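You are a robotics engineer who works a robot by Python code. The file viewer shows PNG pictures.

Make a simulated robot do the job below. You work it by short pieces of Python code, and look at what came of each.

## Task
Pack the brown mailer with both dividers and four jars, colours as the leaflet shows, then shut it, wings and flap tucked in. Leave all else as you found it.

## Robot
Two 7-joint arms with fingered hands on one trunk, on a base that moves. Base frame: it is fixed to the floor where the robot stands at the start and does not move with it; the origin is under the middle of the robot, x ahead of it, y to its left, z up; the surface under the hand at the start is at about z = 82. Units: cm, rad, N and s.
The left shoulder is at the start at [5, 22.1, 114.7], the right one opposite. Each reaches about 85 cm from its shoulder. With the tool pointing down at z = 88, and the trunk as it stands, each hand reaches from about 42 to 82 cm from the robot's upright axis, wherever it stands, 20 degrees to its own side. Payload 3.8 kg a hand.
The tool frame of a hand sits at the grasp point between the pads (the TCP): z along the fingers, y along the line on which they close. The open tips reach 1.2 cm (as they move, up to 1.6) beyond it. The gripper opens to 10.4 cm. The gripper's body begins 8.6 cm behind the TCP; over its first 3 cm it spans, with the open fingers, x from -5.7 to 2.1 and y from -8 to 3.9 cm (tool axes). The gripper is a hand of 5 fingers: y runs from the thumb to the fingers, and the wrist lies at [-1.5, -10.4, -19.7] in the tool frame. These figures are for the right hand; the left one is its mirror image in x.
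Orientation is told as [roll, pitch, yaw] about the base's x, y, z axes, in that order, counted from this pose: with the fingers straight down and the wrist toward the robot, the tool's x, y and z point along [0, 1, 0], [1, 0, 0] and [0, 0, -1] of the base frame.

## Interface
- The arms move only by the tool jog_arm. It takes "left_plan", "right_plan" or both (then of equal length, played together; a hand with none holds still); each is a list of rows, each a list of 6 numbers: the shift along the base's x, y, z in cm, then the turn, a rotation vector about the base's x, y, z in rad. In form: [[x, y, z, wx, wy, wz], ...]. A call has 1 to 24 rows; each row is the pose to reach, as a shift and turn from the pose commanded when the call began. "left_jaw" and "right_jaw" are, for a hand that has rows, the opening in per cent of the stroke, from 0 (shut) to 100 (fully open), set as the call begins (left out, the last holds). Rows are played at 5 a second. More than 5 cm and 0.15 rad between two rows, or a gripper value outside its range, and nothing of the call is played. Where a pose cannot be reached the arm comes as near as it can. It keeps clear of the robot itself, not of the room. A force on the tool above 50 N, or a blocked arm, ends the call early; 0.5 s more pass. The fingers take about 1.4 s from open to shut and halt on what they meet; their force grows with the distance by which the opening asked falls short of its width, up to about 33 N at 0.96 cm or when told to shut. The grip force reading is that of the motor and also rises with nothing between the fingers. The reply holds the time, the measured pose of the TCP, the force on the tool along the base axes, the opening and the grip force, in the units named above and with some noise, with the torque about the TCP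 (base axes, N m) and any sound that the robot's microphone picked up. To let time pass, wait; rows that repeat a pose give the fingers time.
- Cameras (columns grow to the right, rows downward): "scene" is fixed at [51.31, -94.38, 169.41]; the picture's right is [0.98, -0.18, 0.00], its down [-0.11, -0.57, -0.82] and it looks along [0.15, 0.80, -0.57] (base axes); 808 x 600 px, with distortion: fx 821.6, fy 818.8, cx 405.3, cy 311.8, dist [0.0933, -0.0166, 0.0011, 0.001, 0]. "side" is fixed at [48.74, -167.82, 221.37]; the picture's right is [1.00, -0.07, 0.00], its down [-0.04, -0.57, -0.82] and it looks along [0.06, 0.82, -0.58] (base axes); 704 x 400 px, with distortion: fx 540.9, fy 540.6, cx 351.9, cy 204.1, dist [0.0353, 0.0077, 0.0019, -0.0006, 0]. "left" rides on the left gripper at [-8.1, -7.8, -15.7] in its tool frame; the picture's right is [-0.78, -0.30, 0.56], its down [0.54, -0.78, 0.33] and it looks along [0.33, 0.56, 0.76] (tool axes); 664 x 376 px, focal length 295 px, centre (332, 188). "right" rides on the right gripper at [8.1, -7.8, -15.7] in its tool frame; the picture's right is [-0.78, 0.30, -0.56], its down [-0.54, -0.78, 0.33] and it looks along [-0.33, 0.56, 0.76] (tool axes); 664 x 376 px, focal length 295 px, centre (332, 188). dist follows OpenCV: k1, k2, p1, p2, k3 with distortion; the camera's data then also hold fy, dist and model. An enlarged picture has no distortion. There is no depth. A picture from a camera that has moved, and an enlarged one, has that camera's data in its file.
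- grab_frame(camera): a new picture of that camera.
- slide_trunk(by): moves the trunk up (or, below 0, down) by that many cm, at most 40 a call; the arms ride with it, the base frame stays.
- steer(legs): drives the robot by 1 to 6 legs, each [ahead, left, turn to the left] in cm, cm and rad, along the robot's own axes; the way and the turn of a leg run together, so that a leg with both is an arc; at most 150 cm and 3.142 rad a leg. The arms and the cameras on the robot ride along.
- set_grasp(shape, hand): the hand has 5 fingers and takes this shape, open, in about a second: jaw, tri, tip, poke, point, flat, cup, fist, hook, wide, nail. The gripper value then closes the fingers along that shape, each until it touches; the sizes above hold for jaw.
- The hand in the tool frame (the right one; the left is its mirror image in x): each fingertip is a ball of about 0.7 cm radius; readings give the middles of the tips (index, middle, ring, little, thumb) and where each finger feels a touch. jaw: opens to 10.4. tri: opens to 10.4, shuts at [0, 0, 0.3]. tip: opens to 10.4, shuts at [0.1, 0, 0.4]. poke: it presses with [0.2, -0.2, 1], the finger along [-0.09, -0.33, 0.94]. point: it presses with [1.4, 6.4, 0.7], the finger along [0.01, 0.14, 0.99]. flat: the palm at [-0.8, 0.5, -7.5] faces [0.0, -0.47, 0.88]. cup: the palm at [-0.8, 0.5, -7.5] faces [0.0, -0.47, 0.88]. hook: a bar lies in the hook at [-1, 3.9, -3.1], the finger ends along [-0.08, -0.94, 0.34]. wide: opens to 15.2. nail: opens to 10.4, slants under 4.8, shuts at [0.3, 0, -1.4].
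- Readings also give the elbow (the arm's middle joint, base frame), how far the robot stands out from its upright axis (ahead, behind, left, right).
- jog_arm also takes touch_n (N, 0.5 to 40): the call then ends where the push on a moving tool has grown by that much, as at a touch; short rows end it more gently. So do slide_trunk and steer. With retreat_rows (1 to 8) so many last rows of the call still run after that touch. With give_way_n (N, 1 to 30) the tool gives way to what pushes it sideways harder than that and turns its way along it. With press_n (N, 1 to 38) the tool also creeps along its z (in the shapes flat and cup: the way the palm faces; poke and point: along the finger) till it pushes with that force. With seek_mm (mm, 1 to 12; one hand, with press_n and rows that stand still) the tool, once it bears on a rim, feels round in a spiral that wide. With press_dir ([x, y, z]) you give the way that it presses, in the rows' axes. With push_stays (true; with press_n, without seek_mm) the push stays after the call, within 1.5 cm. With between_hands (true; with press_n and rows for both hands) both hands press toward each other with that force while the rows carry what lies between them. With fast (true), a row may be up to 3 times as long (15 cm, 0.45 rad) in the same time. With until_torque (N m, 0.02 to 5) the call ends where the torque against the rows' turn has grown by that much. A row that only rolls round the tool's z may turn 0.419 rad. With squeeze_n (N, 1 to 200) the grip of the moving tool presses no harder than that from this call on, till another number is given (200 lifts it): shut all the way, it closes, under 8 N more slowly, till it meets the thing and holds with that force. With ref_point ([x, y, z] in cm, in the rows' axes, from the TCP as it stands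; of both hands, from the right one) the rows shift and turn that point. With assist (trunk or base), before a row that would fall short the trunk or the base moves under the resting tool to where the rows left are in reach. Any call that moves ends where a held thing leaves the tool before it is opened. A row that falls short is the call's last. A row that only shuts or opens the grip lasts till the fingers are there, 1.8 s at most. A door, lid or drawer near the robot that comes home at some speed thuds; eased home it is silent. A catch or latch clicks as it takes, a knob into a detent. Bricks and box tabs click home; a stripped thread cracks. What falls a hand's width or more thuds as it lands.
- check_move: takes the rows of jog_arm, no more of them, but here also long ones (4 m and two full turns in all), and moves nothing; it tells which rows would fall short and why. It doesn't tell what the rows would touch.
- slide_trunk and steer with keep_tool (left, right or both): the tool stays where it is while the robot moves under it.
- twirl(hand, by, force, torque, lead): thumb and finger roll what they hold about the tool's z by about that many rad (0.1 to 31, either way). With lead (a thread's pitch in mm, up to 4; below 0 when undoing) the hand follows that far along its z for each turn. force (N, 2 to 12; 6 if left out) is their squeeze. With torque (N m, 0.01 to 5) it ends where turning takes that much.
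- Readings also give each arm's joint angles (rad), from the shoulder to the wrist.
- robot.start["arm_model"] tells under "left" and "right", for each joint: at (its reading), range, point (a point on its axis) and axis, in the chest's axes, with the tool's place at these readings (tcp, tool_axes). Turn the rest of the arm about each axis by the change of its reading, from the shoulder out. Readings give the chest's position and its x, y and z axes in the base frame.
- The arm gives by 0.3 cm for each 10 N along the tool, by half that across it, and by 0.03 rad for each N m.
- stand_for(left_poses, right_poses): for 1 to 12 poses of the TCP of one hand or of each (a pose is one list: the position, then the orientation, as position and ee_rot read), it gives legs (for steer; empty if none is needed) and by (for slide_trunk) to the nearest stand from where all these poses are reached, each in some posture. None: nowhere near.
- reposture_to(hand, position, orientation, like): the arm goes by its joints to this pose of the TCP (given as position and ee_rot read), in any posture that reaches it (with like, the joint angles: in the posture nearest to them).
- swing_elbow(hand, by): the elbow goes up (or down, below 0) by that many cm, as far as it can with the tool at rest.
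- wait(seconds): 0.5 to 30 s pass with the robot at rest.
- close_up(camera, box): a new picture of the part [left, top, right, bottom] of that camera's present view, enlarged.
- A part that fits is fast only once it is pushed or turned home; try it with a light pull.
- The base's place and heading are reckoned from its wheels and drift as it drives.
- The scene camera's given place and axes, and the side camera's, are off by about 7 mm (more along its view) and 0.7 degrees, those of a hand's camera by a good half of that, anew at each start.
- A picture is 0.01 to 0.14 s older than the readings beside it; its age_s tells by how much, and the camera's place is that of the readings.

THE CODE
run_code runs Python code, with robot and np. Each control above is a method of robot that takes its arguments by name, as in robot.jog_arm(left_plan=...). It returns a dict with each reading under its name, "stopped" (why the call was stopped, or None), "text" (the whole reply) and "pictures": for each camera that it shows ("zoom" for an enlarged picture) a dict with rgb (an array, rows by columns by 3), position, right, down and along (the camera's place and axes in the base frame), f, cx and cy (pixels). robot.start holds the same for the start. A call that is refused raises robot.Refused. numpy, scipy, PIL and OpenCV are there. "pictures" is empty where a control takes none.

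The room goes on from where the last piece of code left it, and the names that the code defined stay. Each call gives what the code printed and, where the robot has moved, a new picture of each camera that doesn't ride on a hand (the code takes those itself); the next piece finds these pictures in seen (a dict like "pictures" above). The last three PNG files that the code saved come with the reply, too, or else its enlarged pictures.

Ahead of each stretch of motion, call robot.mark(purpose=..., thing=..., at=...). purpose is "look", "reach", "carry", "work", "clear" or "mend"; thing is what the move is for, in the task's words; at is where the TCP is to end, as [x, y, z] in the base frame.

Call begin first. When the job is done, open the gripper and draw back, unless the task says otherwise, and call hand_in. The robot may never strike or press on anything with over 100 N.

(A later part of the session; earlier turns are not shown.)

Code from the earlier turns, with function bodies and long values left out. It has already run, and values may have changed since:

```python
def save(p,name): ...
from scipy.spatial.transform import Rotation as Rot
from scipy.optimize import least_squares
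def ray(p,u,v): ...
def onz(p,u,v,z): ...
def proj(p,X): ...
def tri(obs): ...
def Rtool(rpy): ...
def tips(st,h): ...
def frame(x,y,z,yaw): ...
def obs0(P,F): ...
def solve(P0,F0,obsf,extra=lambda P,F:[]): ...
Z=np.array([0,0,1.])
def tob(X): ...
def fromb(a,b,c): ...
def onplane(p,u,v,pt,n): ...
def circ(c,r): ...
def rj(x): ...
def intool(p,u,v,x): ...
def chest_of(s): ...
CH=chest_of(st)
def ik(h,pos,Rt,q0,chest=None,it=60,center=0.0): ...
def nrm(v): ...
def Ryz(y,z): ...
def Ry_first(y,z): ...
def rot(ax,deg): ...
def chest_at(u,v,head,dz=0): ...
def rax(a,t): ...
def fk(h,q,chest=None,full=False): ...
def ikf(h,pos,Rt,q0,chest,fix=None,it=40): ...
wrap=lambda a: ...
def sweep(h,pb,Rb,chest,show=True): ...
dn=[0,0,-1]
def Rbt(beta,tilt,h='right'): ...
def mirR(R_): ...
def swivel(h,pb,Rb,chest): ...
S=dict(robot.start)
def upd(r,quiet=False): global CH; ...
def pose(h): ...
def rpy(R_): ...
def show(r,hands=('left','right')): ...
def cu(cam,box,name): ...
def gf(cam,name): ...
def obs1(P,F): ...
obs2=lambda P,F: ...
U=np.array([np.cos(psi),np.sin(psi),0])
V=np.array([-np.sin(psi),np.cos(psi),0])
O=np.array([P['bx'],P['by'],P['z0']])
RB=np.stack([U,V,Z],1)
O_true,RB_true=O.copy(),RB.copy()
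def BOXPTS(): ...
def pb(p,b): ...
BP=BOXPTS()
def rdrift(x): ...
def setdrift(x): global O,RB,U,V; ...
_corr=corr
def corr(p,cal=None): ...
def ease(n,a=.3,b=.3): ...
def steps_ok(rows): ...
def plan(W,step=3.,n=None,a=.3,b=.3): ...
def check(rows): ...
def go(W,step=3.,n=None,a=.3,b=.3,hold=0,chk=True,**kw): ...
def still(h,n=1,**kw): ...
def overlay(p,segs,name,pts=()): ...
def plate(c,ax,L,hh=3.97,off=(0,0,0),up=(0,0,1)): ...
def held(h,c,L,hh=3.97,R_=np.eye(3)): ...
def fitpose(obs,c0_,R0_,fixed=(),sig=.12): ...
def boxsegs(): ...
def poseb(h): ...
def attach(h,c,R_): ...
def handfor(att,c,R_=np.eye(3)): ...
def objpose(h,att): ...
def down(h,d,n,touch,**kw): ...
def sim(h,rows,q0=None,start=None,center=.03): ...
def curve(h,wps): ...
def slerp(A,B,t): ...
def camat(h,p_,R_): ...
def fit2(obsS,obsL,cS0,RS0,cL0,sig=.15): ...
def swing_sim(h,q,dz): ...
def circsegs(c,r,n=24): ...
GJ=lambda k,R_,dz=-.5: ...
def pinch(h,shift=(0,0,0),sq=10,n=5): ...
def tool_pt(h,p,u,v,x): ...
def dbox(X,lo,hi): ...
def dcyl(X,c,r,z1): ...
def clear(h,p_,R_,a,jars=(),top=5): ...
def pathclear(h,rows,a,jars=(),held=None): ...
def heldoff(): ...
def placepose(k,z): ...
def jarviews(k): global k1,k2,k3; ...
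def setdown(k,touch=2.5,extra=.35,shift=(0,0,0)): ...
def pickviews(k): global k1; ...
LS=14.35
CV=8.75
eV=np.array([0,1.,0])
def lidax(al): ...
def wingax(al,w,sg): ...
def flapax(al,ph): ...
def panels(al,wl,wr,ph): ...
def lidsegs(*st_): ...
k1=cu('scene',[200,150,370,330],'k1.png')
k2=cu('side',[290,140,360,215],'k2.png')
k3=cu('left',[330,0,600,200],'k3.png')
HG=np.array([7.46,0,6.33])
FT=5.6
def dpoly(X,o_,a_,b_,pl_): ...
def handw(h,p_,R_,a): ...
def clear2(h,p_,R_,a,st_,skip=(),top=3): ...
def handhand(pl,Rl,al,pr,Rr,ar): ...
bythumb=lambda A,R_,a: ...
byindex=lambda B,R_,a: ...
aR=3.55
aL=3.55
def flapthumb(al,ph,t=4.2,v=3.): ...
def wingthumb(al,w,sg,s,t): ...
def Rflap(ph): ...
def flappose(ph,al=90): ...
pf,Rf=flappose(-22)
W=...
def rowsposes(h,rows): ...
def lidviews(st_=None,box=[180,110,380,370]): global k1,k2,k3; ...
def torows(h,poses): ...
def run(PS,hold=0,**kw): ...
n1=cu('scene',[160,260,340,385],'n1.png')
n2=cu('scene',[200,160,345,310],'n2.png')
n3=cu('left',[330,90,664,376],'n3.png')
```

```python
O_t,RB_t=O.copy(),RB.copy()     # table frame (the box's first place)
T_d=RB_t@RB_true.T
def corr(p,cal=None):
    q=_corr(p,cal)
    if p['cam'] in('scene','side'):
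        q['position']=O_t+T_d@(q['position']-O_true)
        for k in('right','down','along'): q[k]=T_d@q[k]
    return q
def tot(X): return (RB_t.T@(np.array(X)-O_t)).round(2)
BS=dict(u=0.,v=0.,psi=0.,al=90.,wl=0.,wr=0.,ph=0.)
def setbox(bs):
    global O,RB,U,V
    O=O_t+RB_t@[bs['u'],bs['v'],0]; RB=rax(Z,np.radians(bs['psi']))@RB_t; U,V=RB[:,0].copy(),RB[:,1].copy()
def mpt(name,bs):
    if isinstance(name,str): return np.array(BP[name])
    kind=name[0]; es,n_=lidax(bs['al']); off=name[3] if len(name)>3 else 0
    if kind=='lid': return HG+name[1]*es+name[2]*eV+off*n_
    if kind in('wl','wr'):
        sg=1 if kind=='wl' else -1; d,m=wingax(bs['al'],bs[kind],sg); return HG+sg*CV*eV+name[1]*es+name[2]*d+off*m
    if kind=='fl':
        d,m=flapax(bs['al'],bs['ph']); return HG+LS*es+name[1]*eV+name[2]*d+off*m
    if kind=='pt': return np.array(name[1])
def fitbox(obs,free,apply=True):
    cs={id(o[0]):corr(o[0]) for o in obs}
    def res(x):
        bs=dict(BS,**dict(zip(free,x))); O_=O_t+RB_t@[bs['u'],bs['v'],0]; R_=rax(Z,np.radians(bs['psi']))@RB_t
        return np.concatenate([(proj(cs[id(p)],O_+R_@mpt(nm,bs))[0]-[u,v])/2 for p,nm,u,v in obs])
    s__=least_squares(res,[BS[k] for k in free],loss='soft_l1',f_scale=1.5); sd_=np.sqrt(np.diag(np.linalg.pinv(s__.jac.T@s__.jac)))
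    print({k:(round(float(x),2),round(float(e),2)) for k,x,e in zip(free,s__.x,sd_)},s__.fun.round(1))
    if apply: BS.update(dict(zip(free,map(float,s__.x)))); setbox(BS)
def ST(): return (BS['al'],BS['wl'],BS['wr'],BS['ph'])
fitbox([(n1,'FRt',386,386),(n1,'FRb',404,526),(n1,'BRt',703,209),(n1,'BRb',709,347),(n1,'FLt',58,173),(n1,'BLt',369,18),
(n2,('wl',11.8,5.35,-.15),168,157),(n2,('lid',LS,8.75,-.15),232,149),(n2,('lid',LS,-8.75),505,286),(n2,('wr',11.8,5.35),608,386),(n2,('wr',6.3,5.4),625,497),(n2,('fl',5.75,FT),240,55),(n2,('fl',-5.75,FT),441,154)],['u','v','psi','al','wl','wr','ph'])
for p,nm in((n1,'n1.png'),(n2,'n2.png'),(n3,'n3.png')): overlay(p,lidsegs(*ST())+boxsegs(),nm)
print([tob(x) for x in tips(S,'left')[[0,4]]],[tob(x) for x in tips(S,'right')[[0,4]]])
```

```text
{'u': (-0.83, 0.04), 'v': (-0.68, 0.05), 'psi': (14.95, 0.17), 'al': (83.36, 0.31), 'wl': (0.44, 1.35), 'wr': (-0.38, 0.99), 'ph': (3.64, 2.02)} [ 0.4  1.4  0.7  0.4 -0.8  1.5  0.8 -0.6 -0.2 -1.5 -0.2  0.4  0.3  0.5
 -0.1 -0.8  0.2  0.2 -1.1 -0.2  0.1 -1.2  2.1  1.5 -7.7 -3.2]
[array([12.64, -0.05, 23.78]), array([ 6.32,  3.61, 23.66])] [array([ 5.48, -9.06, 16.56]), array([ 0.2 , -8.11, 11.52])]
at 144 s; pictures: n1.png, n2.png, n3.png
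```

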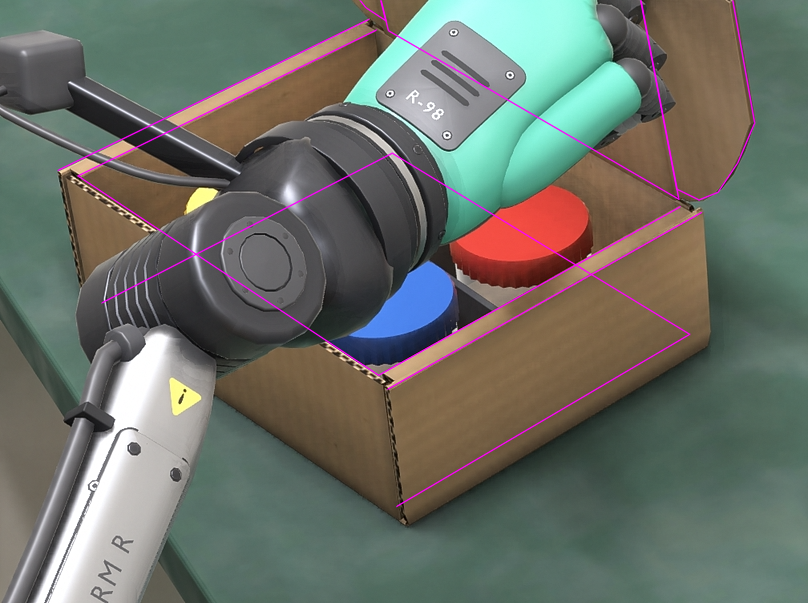

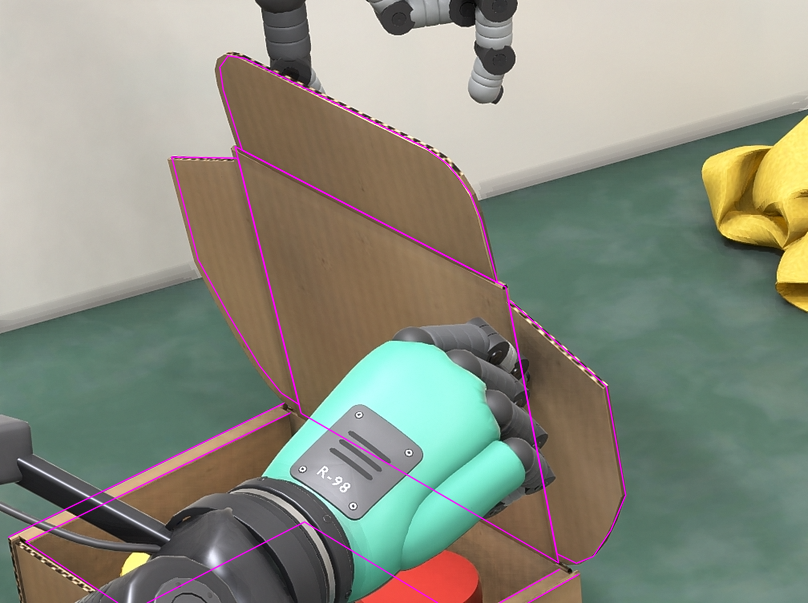

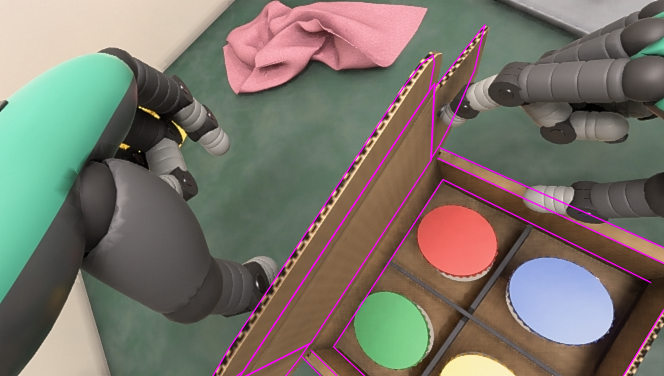

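```python
def Rpitch(th): return Ry_first([np.cos(np.radians(th)),0,np.sin(np.radians(th))],dn if th<60 else [1,0,0])
def Rwing(lam,sg,tilt=15):
    l__=np.radians(lam); y=np.array([np.cos(l__),sg*np.sin(l__),0]); z=np.array([np.sin(l__),-sg*np.cos(l__),0])
    return Ry_first(y,z*np.cos(np.radians(tilt))+np.array(dn)*np.sin(np.radians(tilt)))
def wingpinch(w,lam,sg,al=90,s=9.3,t=4.25,tilt=15):
    R_=Rwing(lam,sg,tilt); return HG+sg*CV*eV+s*lidax(al)[0]+t*wingax(al,w,sg)[0]-R_@[0,0,.34],R_
def flappinch(ph,th,al=90,t=4.35,v=0.):
    R_=Rpitch(th); return HG+LS*lidax(al)[0]+v*eV+t*flapax(al,ph)[0]-R_@[0,0,.34],R_
pw,Rw_=wingpinch(0,25,-1); ppre=pw-Rw_[:,2]*4.5
pr,Rr_=poseb('right'); pl,Rl_=poseb('left'); pf,Rf=flappinch(0,8)
W={'right':[(pr+[-2,-2,0],slerp(Rr_,Rw_,.15)),(ppre,Rw_)],'left':[(pl+[0,0,2.5],Rl_),(pl+[-.6,-.5,3.9],slerp(Rl_,Rf,.4)),(pf+[0,0,2.6],Rf)]}
rows=plan(W,n=13,a=.25,b=.3)
for h,a_ in(('right',aR),('left',aL)):
    ps=rowsposes(h,rows[h]); print(h,len(ps),sorted([(clear2(h,*x,a_,(90,0,0,0),top=1)[0],i) for i,x in enumerate(ps) if i>3])[:3])
    o=sim(h,rows[h]); print('   ',o[-1][0].round(2),o[-1][1],[round(float(x[0][5]),2) for x in o])
print(check(rows))
for ph,th in((0,8),(30,25),(70,45),(110,50)):
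    x=flappinch(ph,th); print(ph,clear2('left',*x,1.,(90,0,0,ph),skip=[('flap','ttip'),('flap','itip')]),handhand(*x,1,ppre,Rw_,aR),[ (round(float(m),2),e.round(0).tolist()) for m,q,e in swivel('left',*x,CH) if m>.3])
```

```text
right 13 [((1.73, 'wingR', 'itip'), 8), ((1.76, 'wingR', 'itip'), 7), ((2.27, 'wingR', 'itip'), 6)]
    [ 0.48  0.59 -0.62  1.74  0.78 -0.37  1.34] [-42.58 -42.81  17.6 ] [-0.51, -0.51, -0.51, -0.51, -0.51, -0.49, -0.48, -0.46, -0.43, -0.41, -0.38, -0.37, -0.37]
left 13 [((0.89, 'flap', 'ttip'), 4), ((1.21, 'flap', 'ttip'), 5), ((1.46, 'flap', 'ttip'), 6)]
    [ 1.02  0.43 -0.62  1.84  0.36 -1.79  0.78] [-19.36  23.71  25.95] [-1.67, -1.67, -1.68, -1.69, -1.69, -1.7, -1.7, -1.72, -1.74, -1.76, -1.78, -1.79, -1.79]
True
0 [(0.55, 'flap', 'idist'), (3.5, 'lid', 'ttip'), (9.21, 'wingL', 'ttip')] (16.5, 'ttip', 'ttip') [(0.32, [-19.0, 27.0, 28.0])]
30 [(0.65, 'flap', 'tdist'), (3.51, 'lid', 'itip'), (9.23, 'wingL', 'itip')] (14.4, 'cam', 'cam') [(0.39, [-23.0, 29.0, 24.0]), (0.39, [-29.0, 18.0, 15.0])]
70 [(0.26, 'flap', 'tdist'), (3.16, 'lid', 'itip'), (8.77, 'wingL', 'lit')] (14.2, 'cam', 'cam') []
110 [(-0.34, 'flap', 'tdist'), (2.58, 'lid', 'itip'), (7.29, 'wingL', 'lit')] (13.8, 'tIP', 'ttip') [(0.33, [-32.0, 30.0, 16.0]), (0.33, [-43.0, 19.0, 10.0])]
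at 144 s; pictures: scene, side
```

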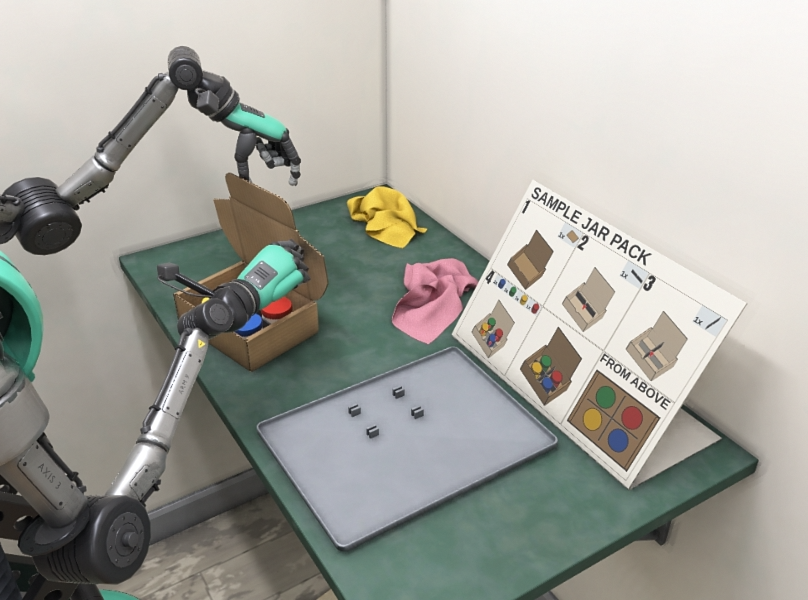

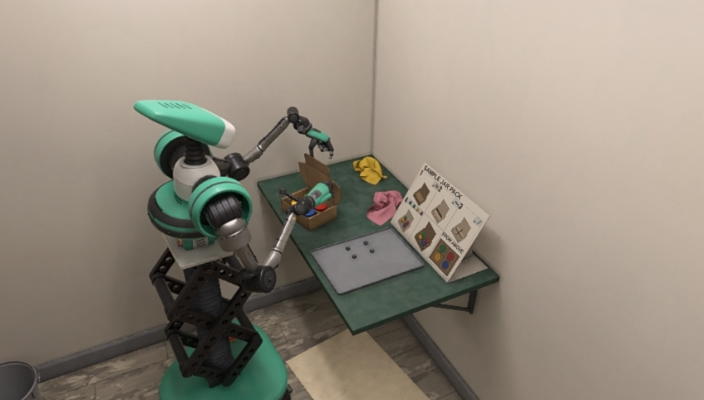

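```python
robot.mark(purpose='mend',thing='flap',at=fromb(*pf).tolist())
go(W,n=13,a=.25,b=.3,right_jaw=35)
n1=cu('scene',[160,260,340,385],'n1.png')
n2=cu('scene',[200,140,345,310],'n2.png')
n3=cu('left',[250,90,664,376],'n3.png')
for p,nm in((n1,'n1.png'),(n2,'n2.png'),(n3,'n3.png')): overlay(p,lidsegs(90,0,0,0)+boxsegs()[:1]+boxsegs()[3:4],nm)
```

```text
t 147.0 stopped: None {"left joints allow a turn about the tool's z of": [2.618, -0.349], "right joints allow a turn about the tool's z of": [3.142, -2.269]}
  right [  5.43 -17.44  16.79] y [ 0.903 -0.429  0.003] z [ 0.415  0.871 -0.263] F [-0.6  0.1 -0.4] gap 3.55 grip 0.0 q [ 0.47  0.59 -0.62  1.75  0.75 -0.37  1.36] elb [-43. -43.  18.]
  left [ 7.47  0.13 28.05] y [0.99  0.003 0.143] z [ 0.143 -0.    -0.99 ] F [ 0.6 -0.3  0.3] gap 5.75 grip 0.1 q [ 0.9   0.23 -0.43  1.85  0.12 -1.84  0.58] elb [-21.  19.  22.]
at 147 s; pictures: scene, side, n1.png, n2.png, n3.png
```

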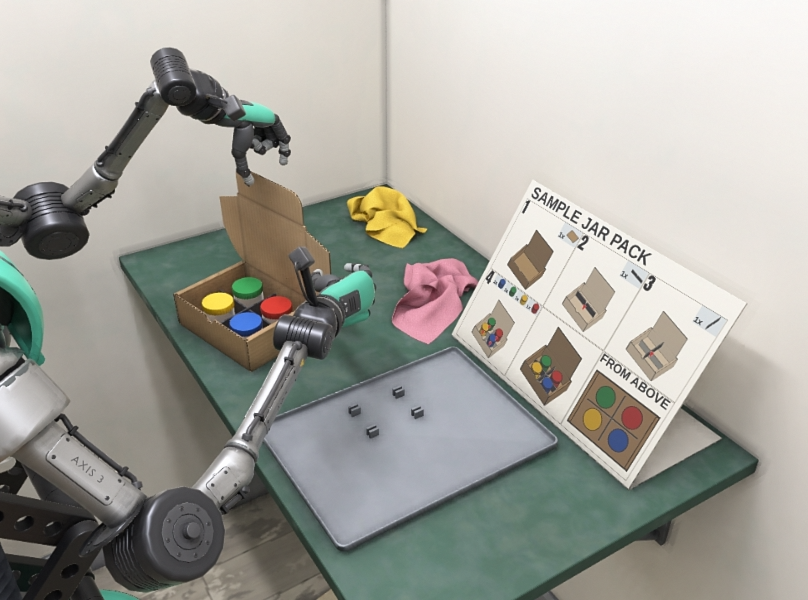

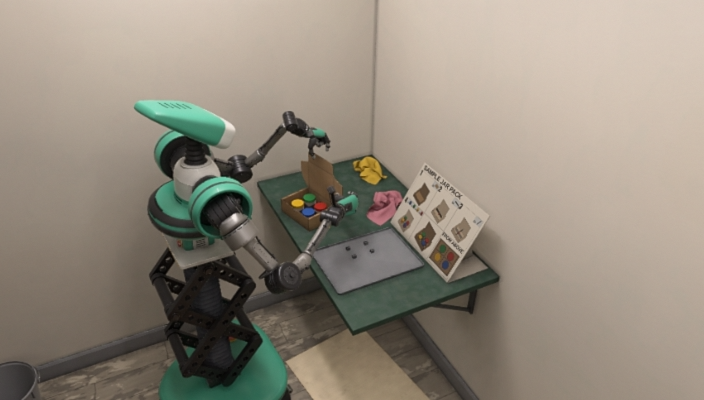

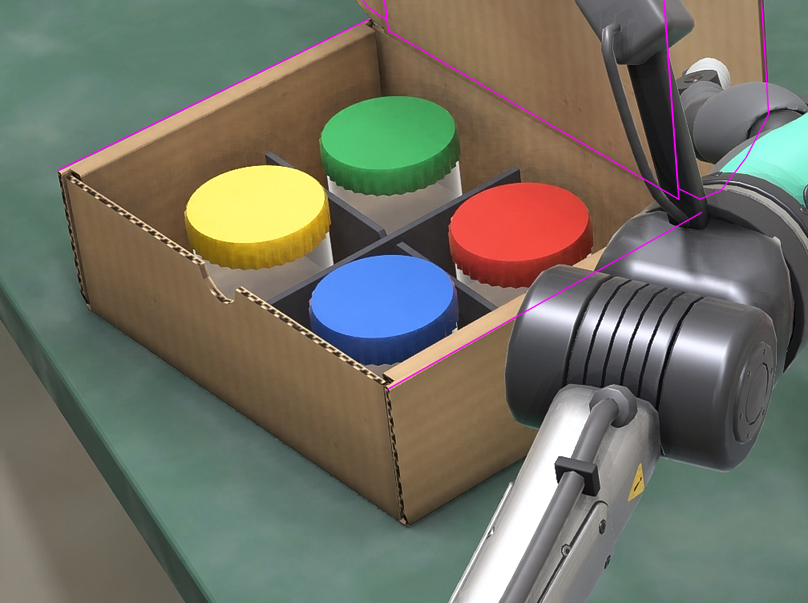

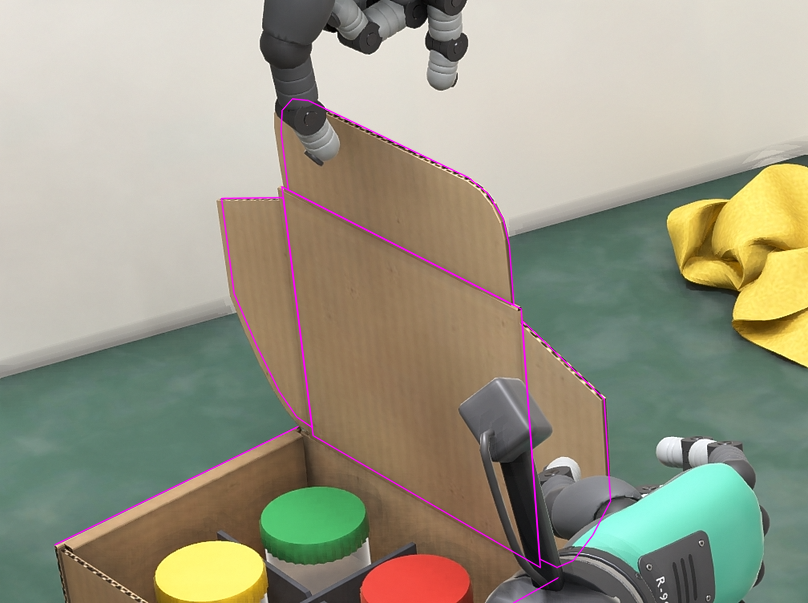

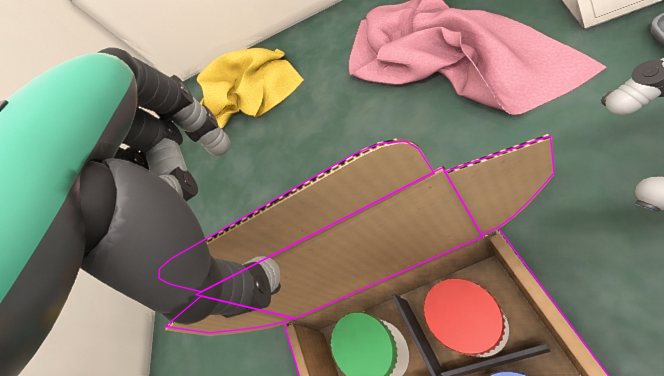

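```python
BS.update(al=90.,ph=0.,wl=0.,wr=0.)
robot.mark(purpose='reach',thing='flap',at=fromb(*pf).tolist())
go({'left':[(pf,Rf)]},n=4,left_jaw=25)
r=still('left',1,left_jaw=0,squeeze_n=14); print(S['left_fingertips'])
def flapbuckle(tf): 
    al=90+14*np.sin(np.radians(min(tf,90))); return flappinch(tf+al-90,8+.5*tf,al),(al,0,0,tf+al-90)
for tf in(0,10,20,30,40,66): print(tf,flapbuckle(tf)[0][0].round(2),np.round(flapbuckle(tf)[1],1))
n2=cu('scene',[200,140,345,310],'n2.png')
```

```text
t 148.3 stopped: None {"left joints allow a turn about the tool's z of": [2.793, -0.524]}
  left [ 7.35 -0.04 25.4 ] y [0.99  0.001 0.143] z [ 0.143 -0.001 -0.99 ] F [ 0.1  0.1 -0.4] gap 2.67 grip 0.1 q [ 0.83  0.24 -0.44  1.86  0.1  -1.79  0.59] elb [-22.  19.  21.]
t 150.4 stopped: None {'left_mean force': [0.08, -0.03, -0.08], 'left_touch': [[-0.27, 0.12, 0.3], None, None, None, [-0.12, -0.13, 0.29]], 'right_mean force': [-0.03, 0.05, -0.18], "left joints allow a turn about the tool's z of": [2.793, -0.524]}
  left [ 7.37 -0.06 25.38] y [0.99  0.006 0.143] z [ 0.143  0.001 -0.99 ] F [ 0.  -0.6 -1.2] gap 0.0 grip 14.1 q [ 0.83  0.24 -0.44  1.86  0.1  -1.79  0.6 ] elb [-22.  19.  21.]
[[-0.34, 0.53, 0.49], [0.9, -0.45, -5.67], [2.41, -0.7, -6.29], [3.6, -0.75, -6.8], [-0.08, -0.6, 0.16]]
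0 [ 7.41  0.   25.37] [90.  0.  0.  0.]
10 [ 7.24  0.   25.28] [92.4  0.   0.  12.4]
20 [ 7.06  0.   25.04] [94.8  0.   0.  24.8]
30 [ 6.9   0.   24.65] [97.  0.  0. 37.]
40 [ 6.75  0.   24.14] [99.  0.  0. 49.]
66 [ 6.44  0.   22.35] [102.8   0.    0.   78.8]
at 150 s; pictures: scene, side, n2.png
```

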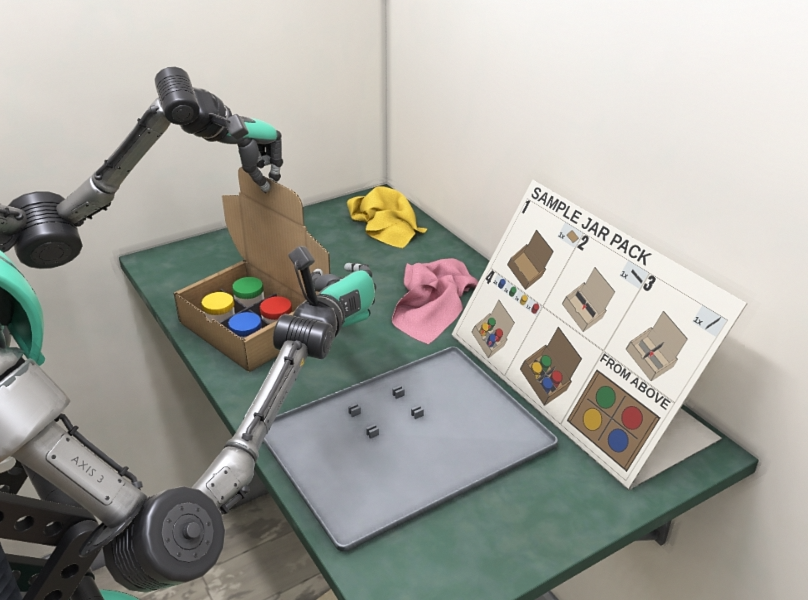

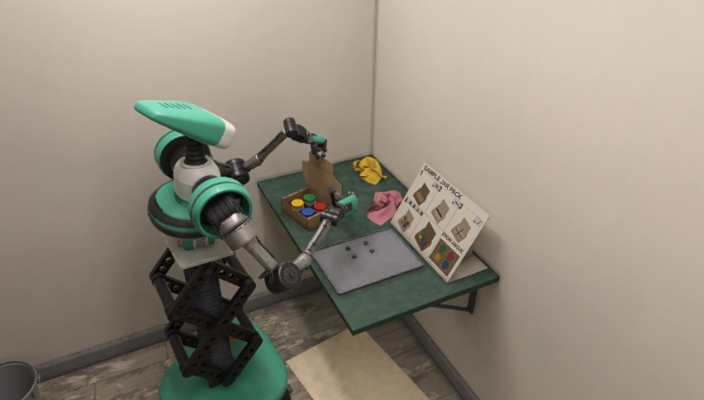

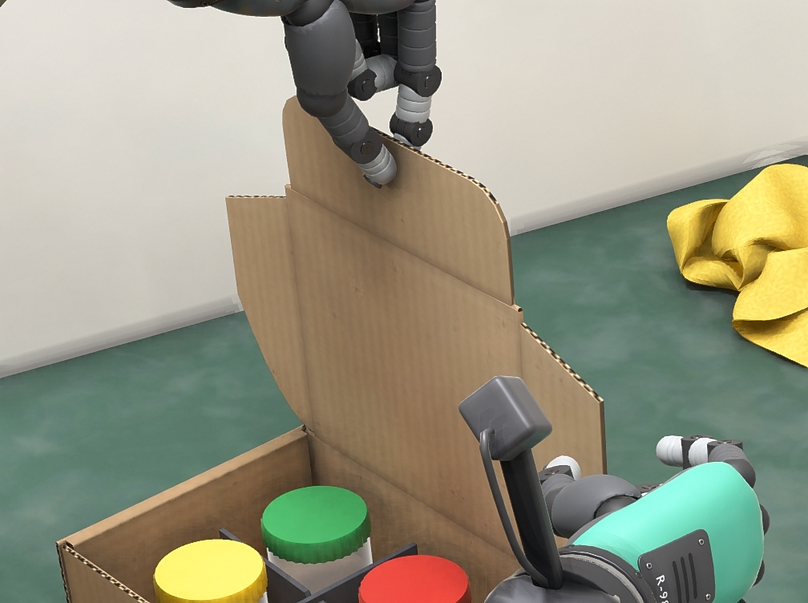

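```python
def flapbuckle(tf): 
    al=90+14*np.sin(np.radians(min(tf,90))); return flappinch(tf+al-90,np.interp(tf,[0,9,35,66],[8,26,36,50]),al),(al,0,0,tf+al-90)
robot.mark(purpose='work',thing='flap',at=fromb(*flapbuckle(66)[0][0]).tolist())
r=run({'left':[flapbuckle(x)[0] for x in (2,4.5,7,10,15,20,25,30,35)]},hold=3,touch_n=18)
print(S['left_fingertips'],RB.T@np.array(r.get('left_mean force',[0,0,0])),RB.T@np.array(S['left_wrist_torque']))
n1=cu('scene',[160,260,340,385],'n1.png')
n2=cu('scene',[200,140,345,310],'n2.png')
n3=cu('right',[100,0,500,300],'n3.png')
for p,nm in((n1,'n1.png'),(n2,'n2.png'),(n3,'n3.png')): overlay(p,lidsegs(*flapbuckle(35)[1])+boxsegs()[:1]+boxsegs()[3:4],nm)
```

```text
t 153.1 stopped: None {'left_mean force': [-1.42, 0.67, 6.96], 'left_touch': [[-0.18, 0.68, -0.05], None, None, None, [-0.02, 0.14, 0.38]], 'right_mean force': [0.06, -0.4, 0.28], "left joints allow a turn about the tool's z of": [4.363, -1.571]}
  left [ 6.69 -0.05 25.05] y [ 0.808 -0.004  0.589] z [ 0.589 -0.    -0.808] F [-0.6  1.1  7. ] gap 0.0 grip 13.6 q [ 0.56  0.42 -0.57  2.14 -0.27 -1.39  0.8 ] elb [-28.  25.  17.]
[[-0.25, 0.83, 0.5], [0.96, -0.32, -5.99], [2.57, -0.41, -6.59], [3.68, -0.57, -7.13], [0.05, -0.27, 0.2]] [-0.74371202  1.38282046  6.96      ] [-0.02237801  0.05384445  0.04      ]
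at 153 s; pictures: scene, side, n1.png, n2.png, n3.png
```

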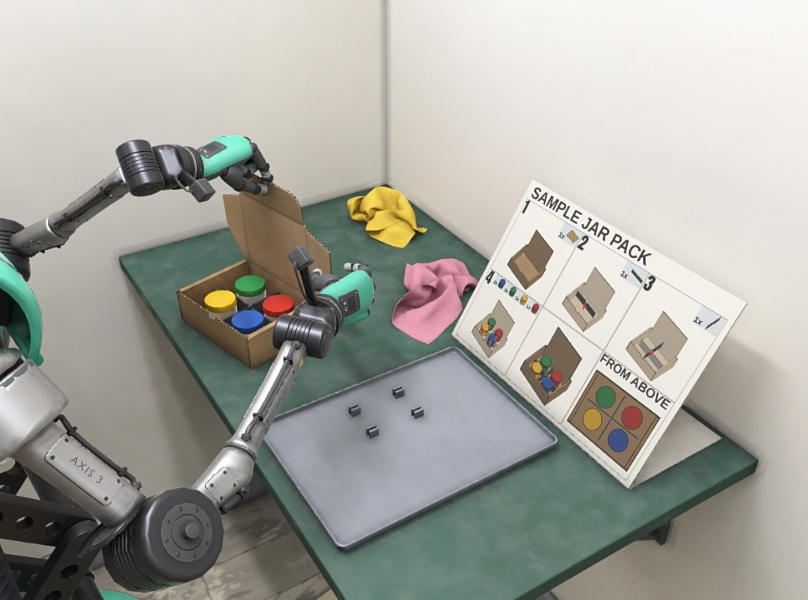

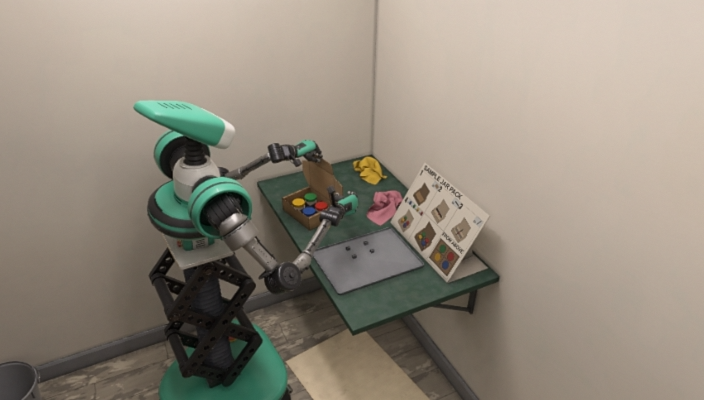

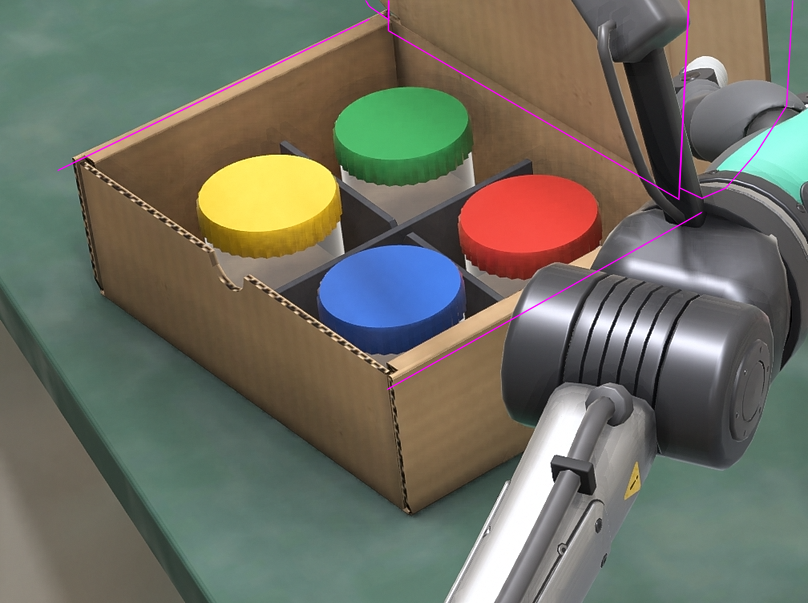

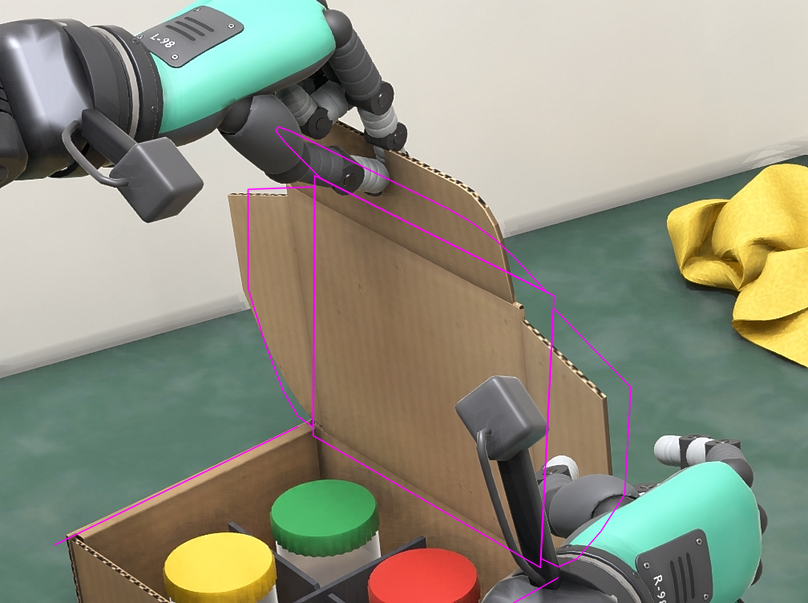

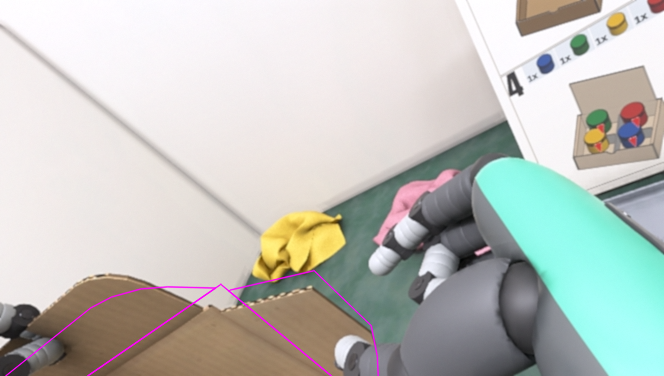

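```python
n2=cu('scene',[210,165,340,285],'n2.png')
n3=cu('right',[60,190,400,376],'n3.png')
n4=cu('side',[285,135,355,205],'n4.png')
print(S['left_force'],S['left_wrist_torque'])
```

```text
[-1.1, 0.5, 7.0] [-0.05, 0.03, 0.04]
at 153 s; pictures: n2.png, n3.png, n4.png
```

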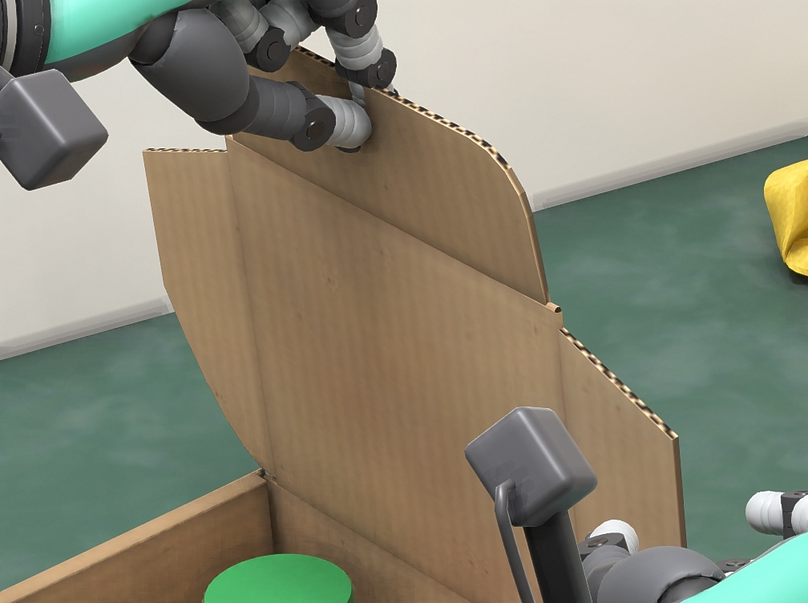

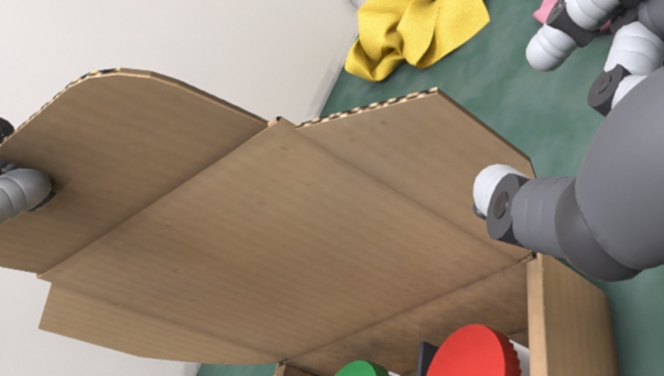

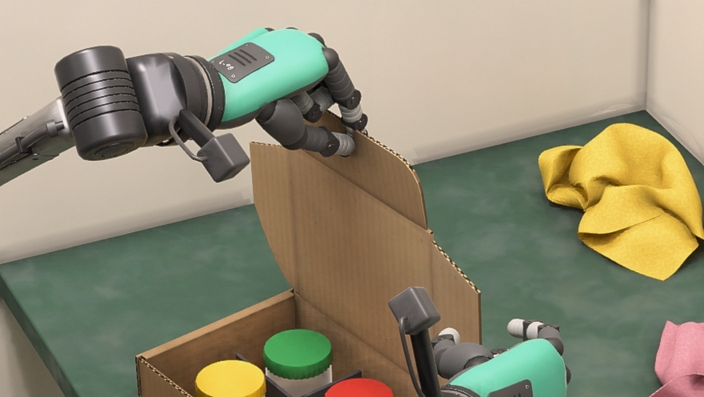

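```python
def fitbox(obs,free,apply=True):
    cs={id(o[0]):corr(o[0]) for o in obs}
    def res(x):
        bs=dict(BS,**dict(zip(free,x))); O_=O_t+RB_t@[bs['u'],bs['v'],0]; R_=rax(Z,np.radians(bs['psi']))@RB_t; out=[]
        for p,nm,u,v in obs:
            if nm[0]=='line':
                A,B=proj(cs[id(p)],[O_+R_@mpt(nm[1],bs),O_+R_@mpt(nm[2],bs)]); e=(B-A)/np.linalg.norm(B-A); out.append(((u-A[0])*e[1]-(v-A[1])*e[0])/2)
            else: out+=list((proj(cs[id(p)],O_+R_@mpt(nm,bs))[0]-[u,v])/2)
        return np.array(out)
    s__=least_squares(res,[BS[k] for k in free],loss='soft_l1',f_scale=1.5); sd_=np.sqrt(np.diag(np.linalg.pinv(s__.jac.T@s__.jac)))
    print({k:(round(float(x),2),round(float(e),2)) for k,x,e in zip(free,s__.x,sd_)},s__.fun.round(1))
    if apply: BS.update(dict(zip(free,map(float,s__.x)))); setbox(BS)
FTOP=lambda off:('line',('fl',5,FT,off),('fl',-5,FT,off))
fitbox([(n1,'FRt',390,374),(n1,'FRb',409,515),(n1,'FLt',73,159),(n1,'FLb',100,294),(n2,'BLt',259,470),
(n2,('wl',11.8,5.35,-.15),143,151),(n2,('lid',LS,-8.75),559,309),(n2,('wr',11.8,5.35),676,436),(n3,('wr',11.8,5.35),437,89),(n3,('wl',11.8,5.35,-.15),38,328),(n3,('lid',LS,-8.75),279,118),
(n2,FTOP(-.15),400,102),(n2,FTOP(-.15),450,128),(n2,FTOP(-.15),300,51),(n3,FTOP(-.15),20,130),(n3,FTOP(-.15),50,103)],['u','v','psi','al','wl','wr','ph'])
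for p,nm in((n2,'n2.png'),(n3,'n3.png')): overlay(p,lidsegs(*ST()),nm)
print([tob(x) for x in tips(S,'left')[[0,4]]],poseb('left')[0].round(2),'crease',(HG+LS*lidax(BS['al'])[0]).round(2))
```

```text
{'u': (-0.22, 0.04), 'v': (-0.35, 0.05), 'psi': (13.77, 0.18), 'al': (88.67, 0.31), 'wl': (1.09, 1.13), 'wr': (-0.62, 0.95), 'ph': (6.44, 0.99)} [ 0.8  2.7  0.4  1.  -0.5 -0.8 -1.5 -1.9  0.5 -0.5 -0.2  0.   0.6  0.4
  0.9  0.4 -1.2  0.6 -0.1 -0.3 -0.6  0.4 -0.2 -0.4 -0.   0.5  1.2]
[array([ 7.  , -0.32, 25.13]), array([ 5.93, -0.04, 24.73])] [ 6.03 -0.09 25.05] crease [ 7.13  0.   20.68]
at 153 s; pictures: n2.png, n3.png
```

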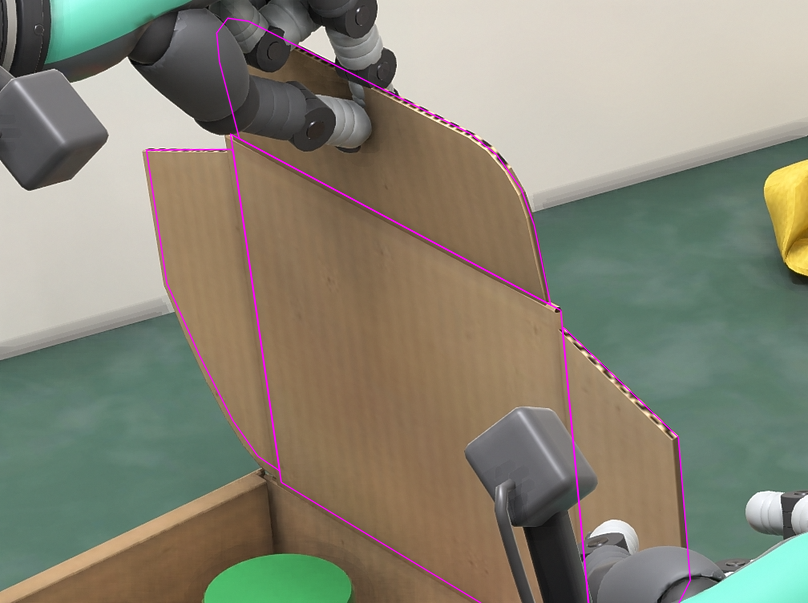

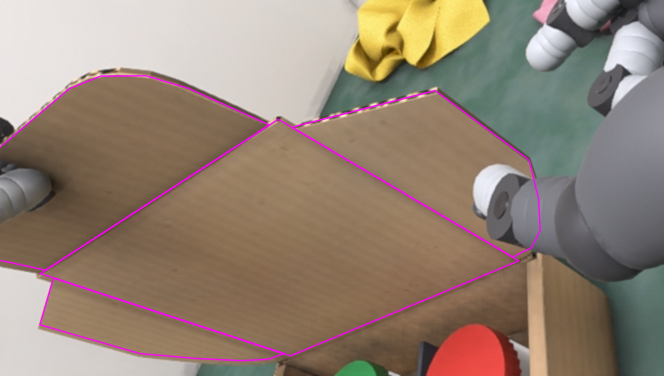

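```python
def flapbuckle(tf): 
    al=90+11*np.sin(np.radians(min(tf,90))); return flappinch(tf+al-90,np.interp(tf,[30,45,66],[36,44,52]),al),(al,0,0,tf+al-90)
print([flapbuckle(x)[0][0].round(2) for x in (30,35,40,45)])
r=run({'left':[flapbuckle(x)[0] for x in (28,32,36,39,42,45)]},hold=3,touch_n=18,left_jaw=0,squeeze_n=25)
print(S['left_fingertips'],RB.T@np.array(r.get('left_mean force',[0,0,0])),RB.T@np.array(S['left_wrist_torque']))
n1=cu('scene',[160,260,340,385],'n1.png')
n2=cu('scene',[210,165,340,285],'n2.png')
n3=cu('right',[60,190,400,376],'n3.png')
```

```text
[array([ 6.46,  0.  , 24.66]), array([ 6.33,  0.  , 24.42]), array([ 6.21,  0.  , 24.16]), array([ 6.09,  0.  , 23.87])]
t 155.2 stopped: None {'left_mean force': [-0.52, -1.26, 16.3], 'left_touch': [[-0.1, 0.55, 0.39], None, None, None, [0.0, 0.39, 0.31]], 'right_mean force': [0.13, -0.22, -0.11], "left joints allow a turn about the tool's z of": [4.887, -1.571]}
  left [ 5.74  0.   24.51] y [ 0.709 -0.004  0.705] z [ 0.705 -0.002 -0.71 ] F [-0.9 -0.6 15.2] gap 0.0 grip 25.3 q [ 0.46  0.47 -0.6   2.16 -0.44 -1.22  0.91] elb [-31.  26.  16.]
[[-0.11, 0.74, 0.49], [0.96, -0.32, -5.99], [2.67, -0.57, -6.52], [3.68, -0.57, -7.13], [-0.01, -0.16, 0.1]] [-1.15230115 -0.72814975 16.3       ] [-0.02649572 -0.05475379  0.02      ]
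at 155 s; pictures: scene, side, n1.png, n2.png, n3.png
```

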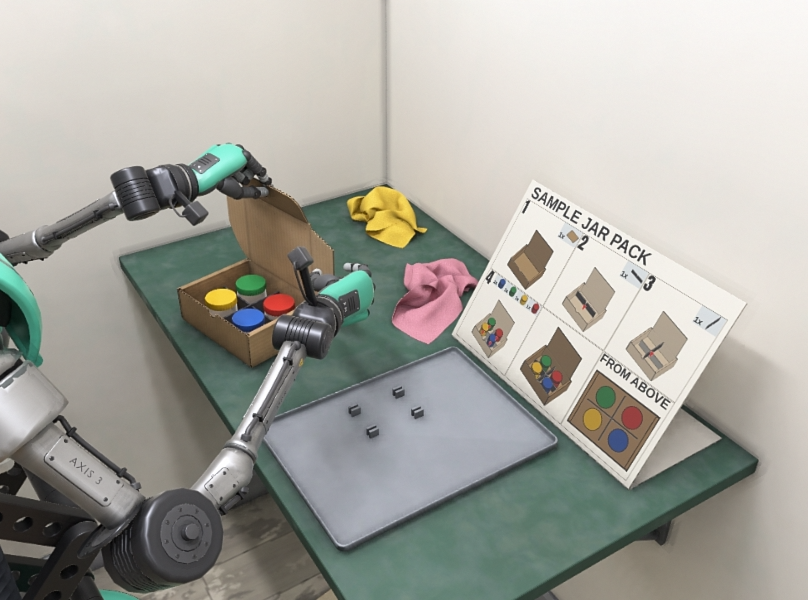

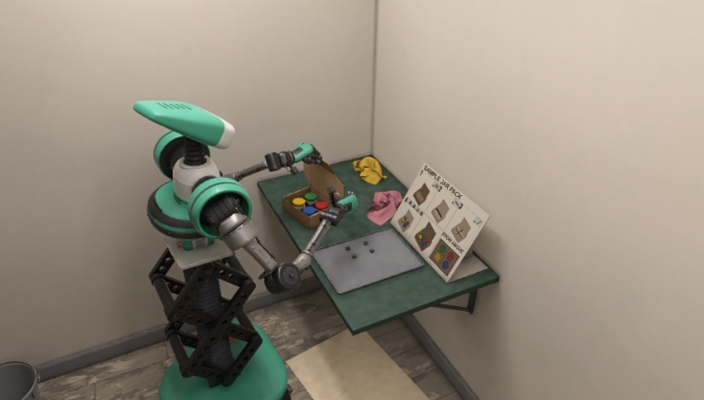

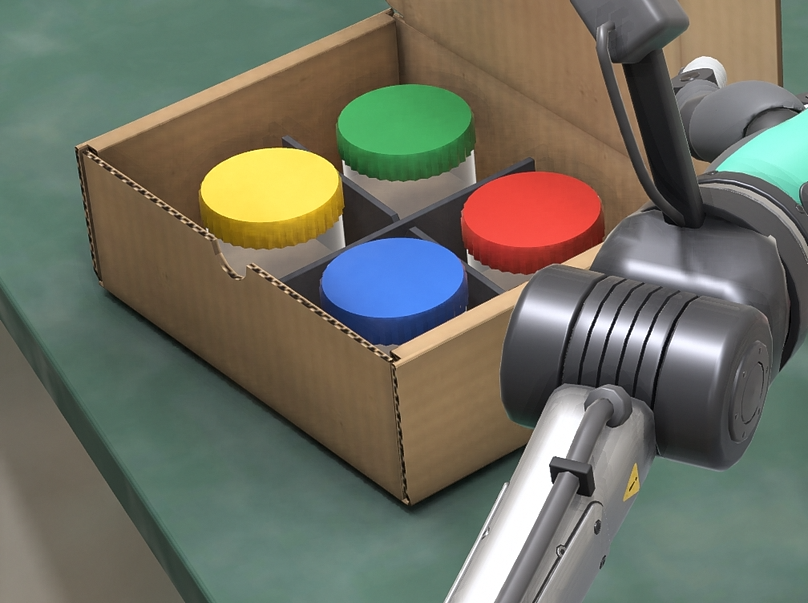

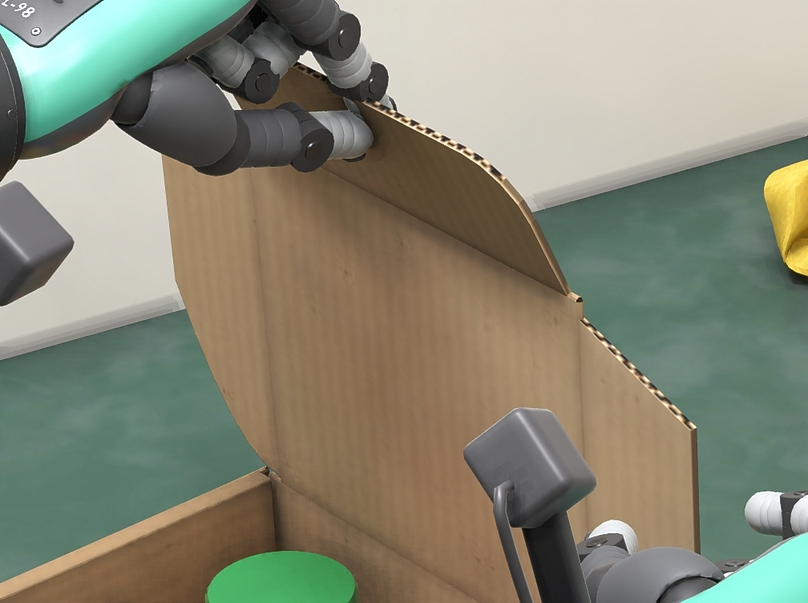

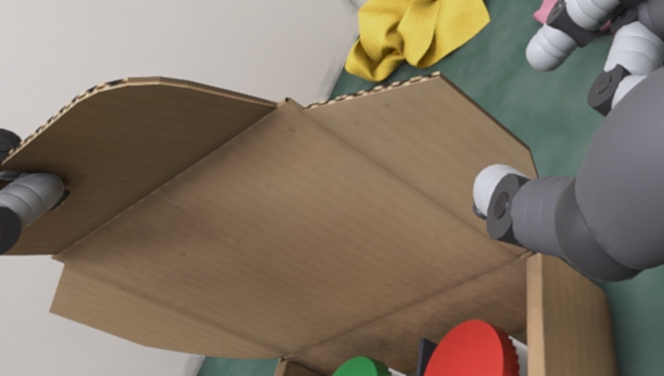

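```python
BSold=dict(BS)
fitbox([(n2,'BLt',261,468),(n2,('lid',LS,-8.75),579,298),(n2,('wr',11.8,5.35),694,429),(n3,('wr',11.8,5.35),438,73),(n3,('wl',11.8,5.35,-.15),50,311),(n3,('lid',LS,-8.75),288,99),
(n2,FTOP(-.15),400,121),(n2,FTOP(-.15),450,147),(n2,FTOP(-.15),303,69),(n3,FTOP(-.15),25,143),(n3,FTOP(-.15),70,106)],['u','al','ph'],apply=True)
print('FRt lift px',pb(n1,BP['FRt']),(393,363),pb(n1,BP['FLt']),(76,147))
cr=HG+LS*lidax(BS['al'])[0]; ptc=poseb('left')[0]; Ff=-(RB.T@np.array(r['left_mean force'])); Mf=-(RB.T@np.array(S['left_wrist_torque']))
print('crease',cr.round(2),'tcp',ptc.round(2),'moment about crease (forward +)',-(np.cross((ptc-cr)/100,Ff)+Mf)[1])
print([tob(x) for x in tips(S,'left')[[0,4]]])
```

```text
{'u': (-0.18, 0.07), 'al': (91.73, 0.41), 'ph': (22.61, 0.77)} [ 0.1  0.3  0.3  1.5 -0.1  0.1 -0.3 -0.2 -0.9 -0.6 -0.9 -0.5 -0.2 -0.4
  0.8 -0.  -0.1]
FRt lift px [392.7 378.9] (393, 363) [ 73.2 157.1] (76, 147)
crease [ 7.89  0.   20.67] tcp [5.690e+00 2.000e-02 2.451e+01] moment about crease (forward +) 0.25986411214716987
[array([ 6.56, -0.1 , 24.68]), array([5.650e+00, 1.000e-02, 2.432e+01])]
at 155 s; pictures: none, as the robot has not moved
```

```python
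def delta(h,d,rotv=(0,0,0),n=6,hold=3,**kw):
    row=np.r_[RB@np.array(d,float),RB@np.radians(rotv)]
    rows=[list(row*(i+1)/n) for i in range(n)]+[list(row)]*hold
    r=robot.jog_arm(**{h+'_plan':rows},**kw); upd(r,True); show(r,(h,)); return r
r=delta('left',[-1.05,0,-.5],[0,-6,0],n=6,touch_n=12)
print(S['left_fingertips'],RB.T@np.array(r.get('left_mean force',[0,0,0])),RB.T@np.array(S['left_wrist_torque']))
n1=cu('scene',[160,260,340,385],'n1.png')
n2=cu('scene',[210,165,340,285],'n2.png')
n3=cu('right',[60,190,400,376],'n3.png')
```

```text
t 157.2 stopped: None {'left_mean force': [-1.01, -1.01, 10.18], 'left_touch': [[-0.15, 0.3, 0.36], None, None, None, [-0.1, 0.07, 0.21]], 'right_mean force': [-0.15, -0.13, -0.03], "left joints allow a turn about the tool's z of": [5.236, -1.396]}
  left [ 4.94  0.05 23.47] y [ 0.635 -0.005  0.773] z [ 0.773 -0.001 -0.635] F [-2.   0.5  8.6] gap 0.0 grip 25.0 q [ 0.37  0.49 -0.63  2.17 -0.62 -1.13  1.02] elb [-33.  27.  15.]
[[-0.13, 0.61, 0.34], [0.96, -0.32, -5.99], [2.67, -0.57, -6.52], [3.68, -0.57, -7.13], [0.04, -0.39, 0.2]] [-1.40787198 -0.24103216 10.18      ] [-0.01355991 -0.08840887  0.03      ]
at 157 s; pictures: scene, side, n1.png, n2.png, n3.png
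```

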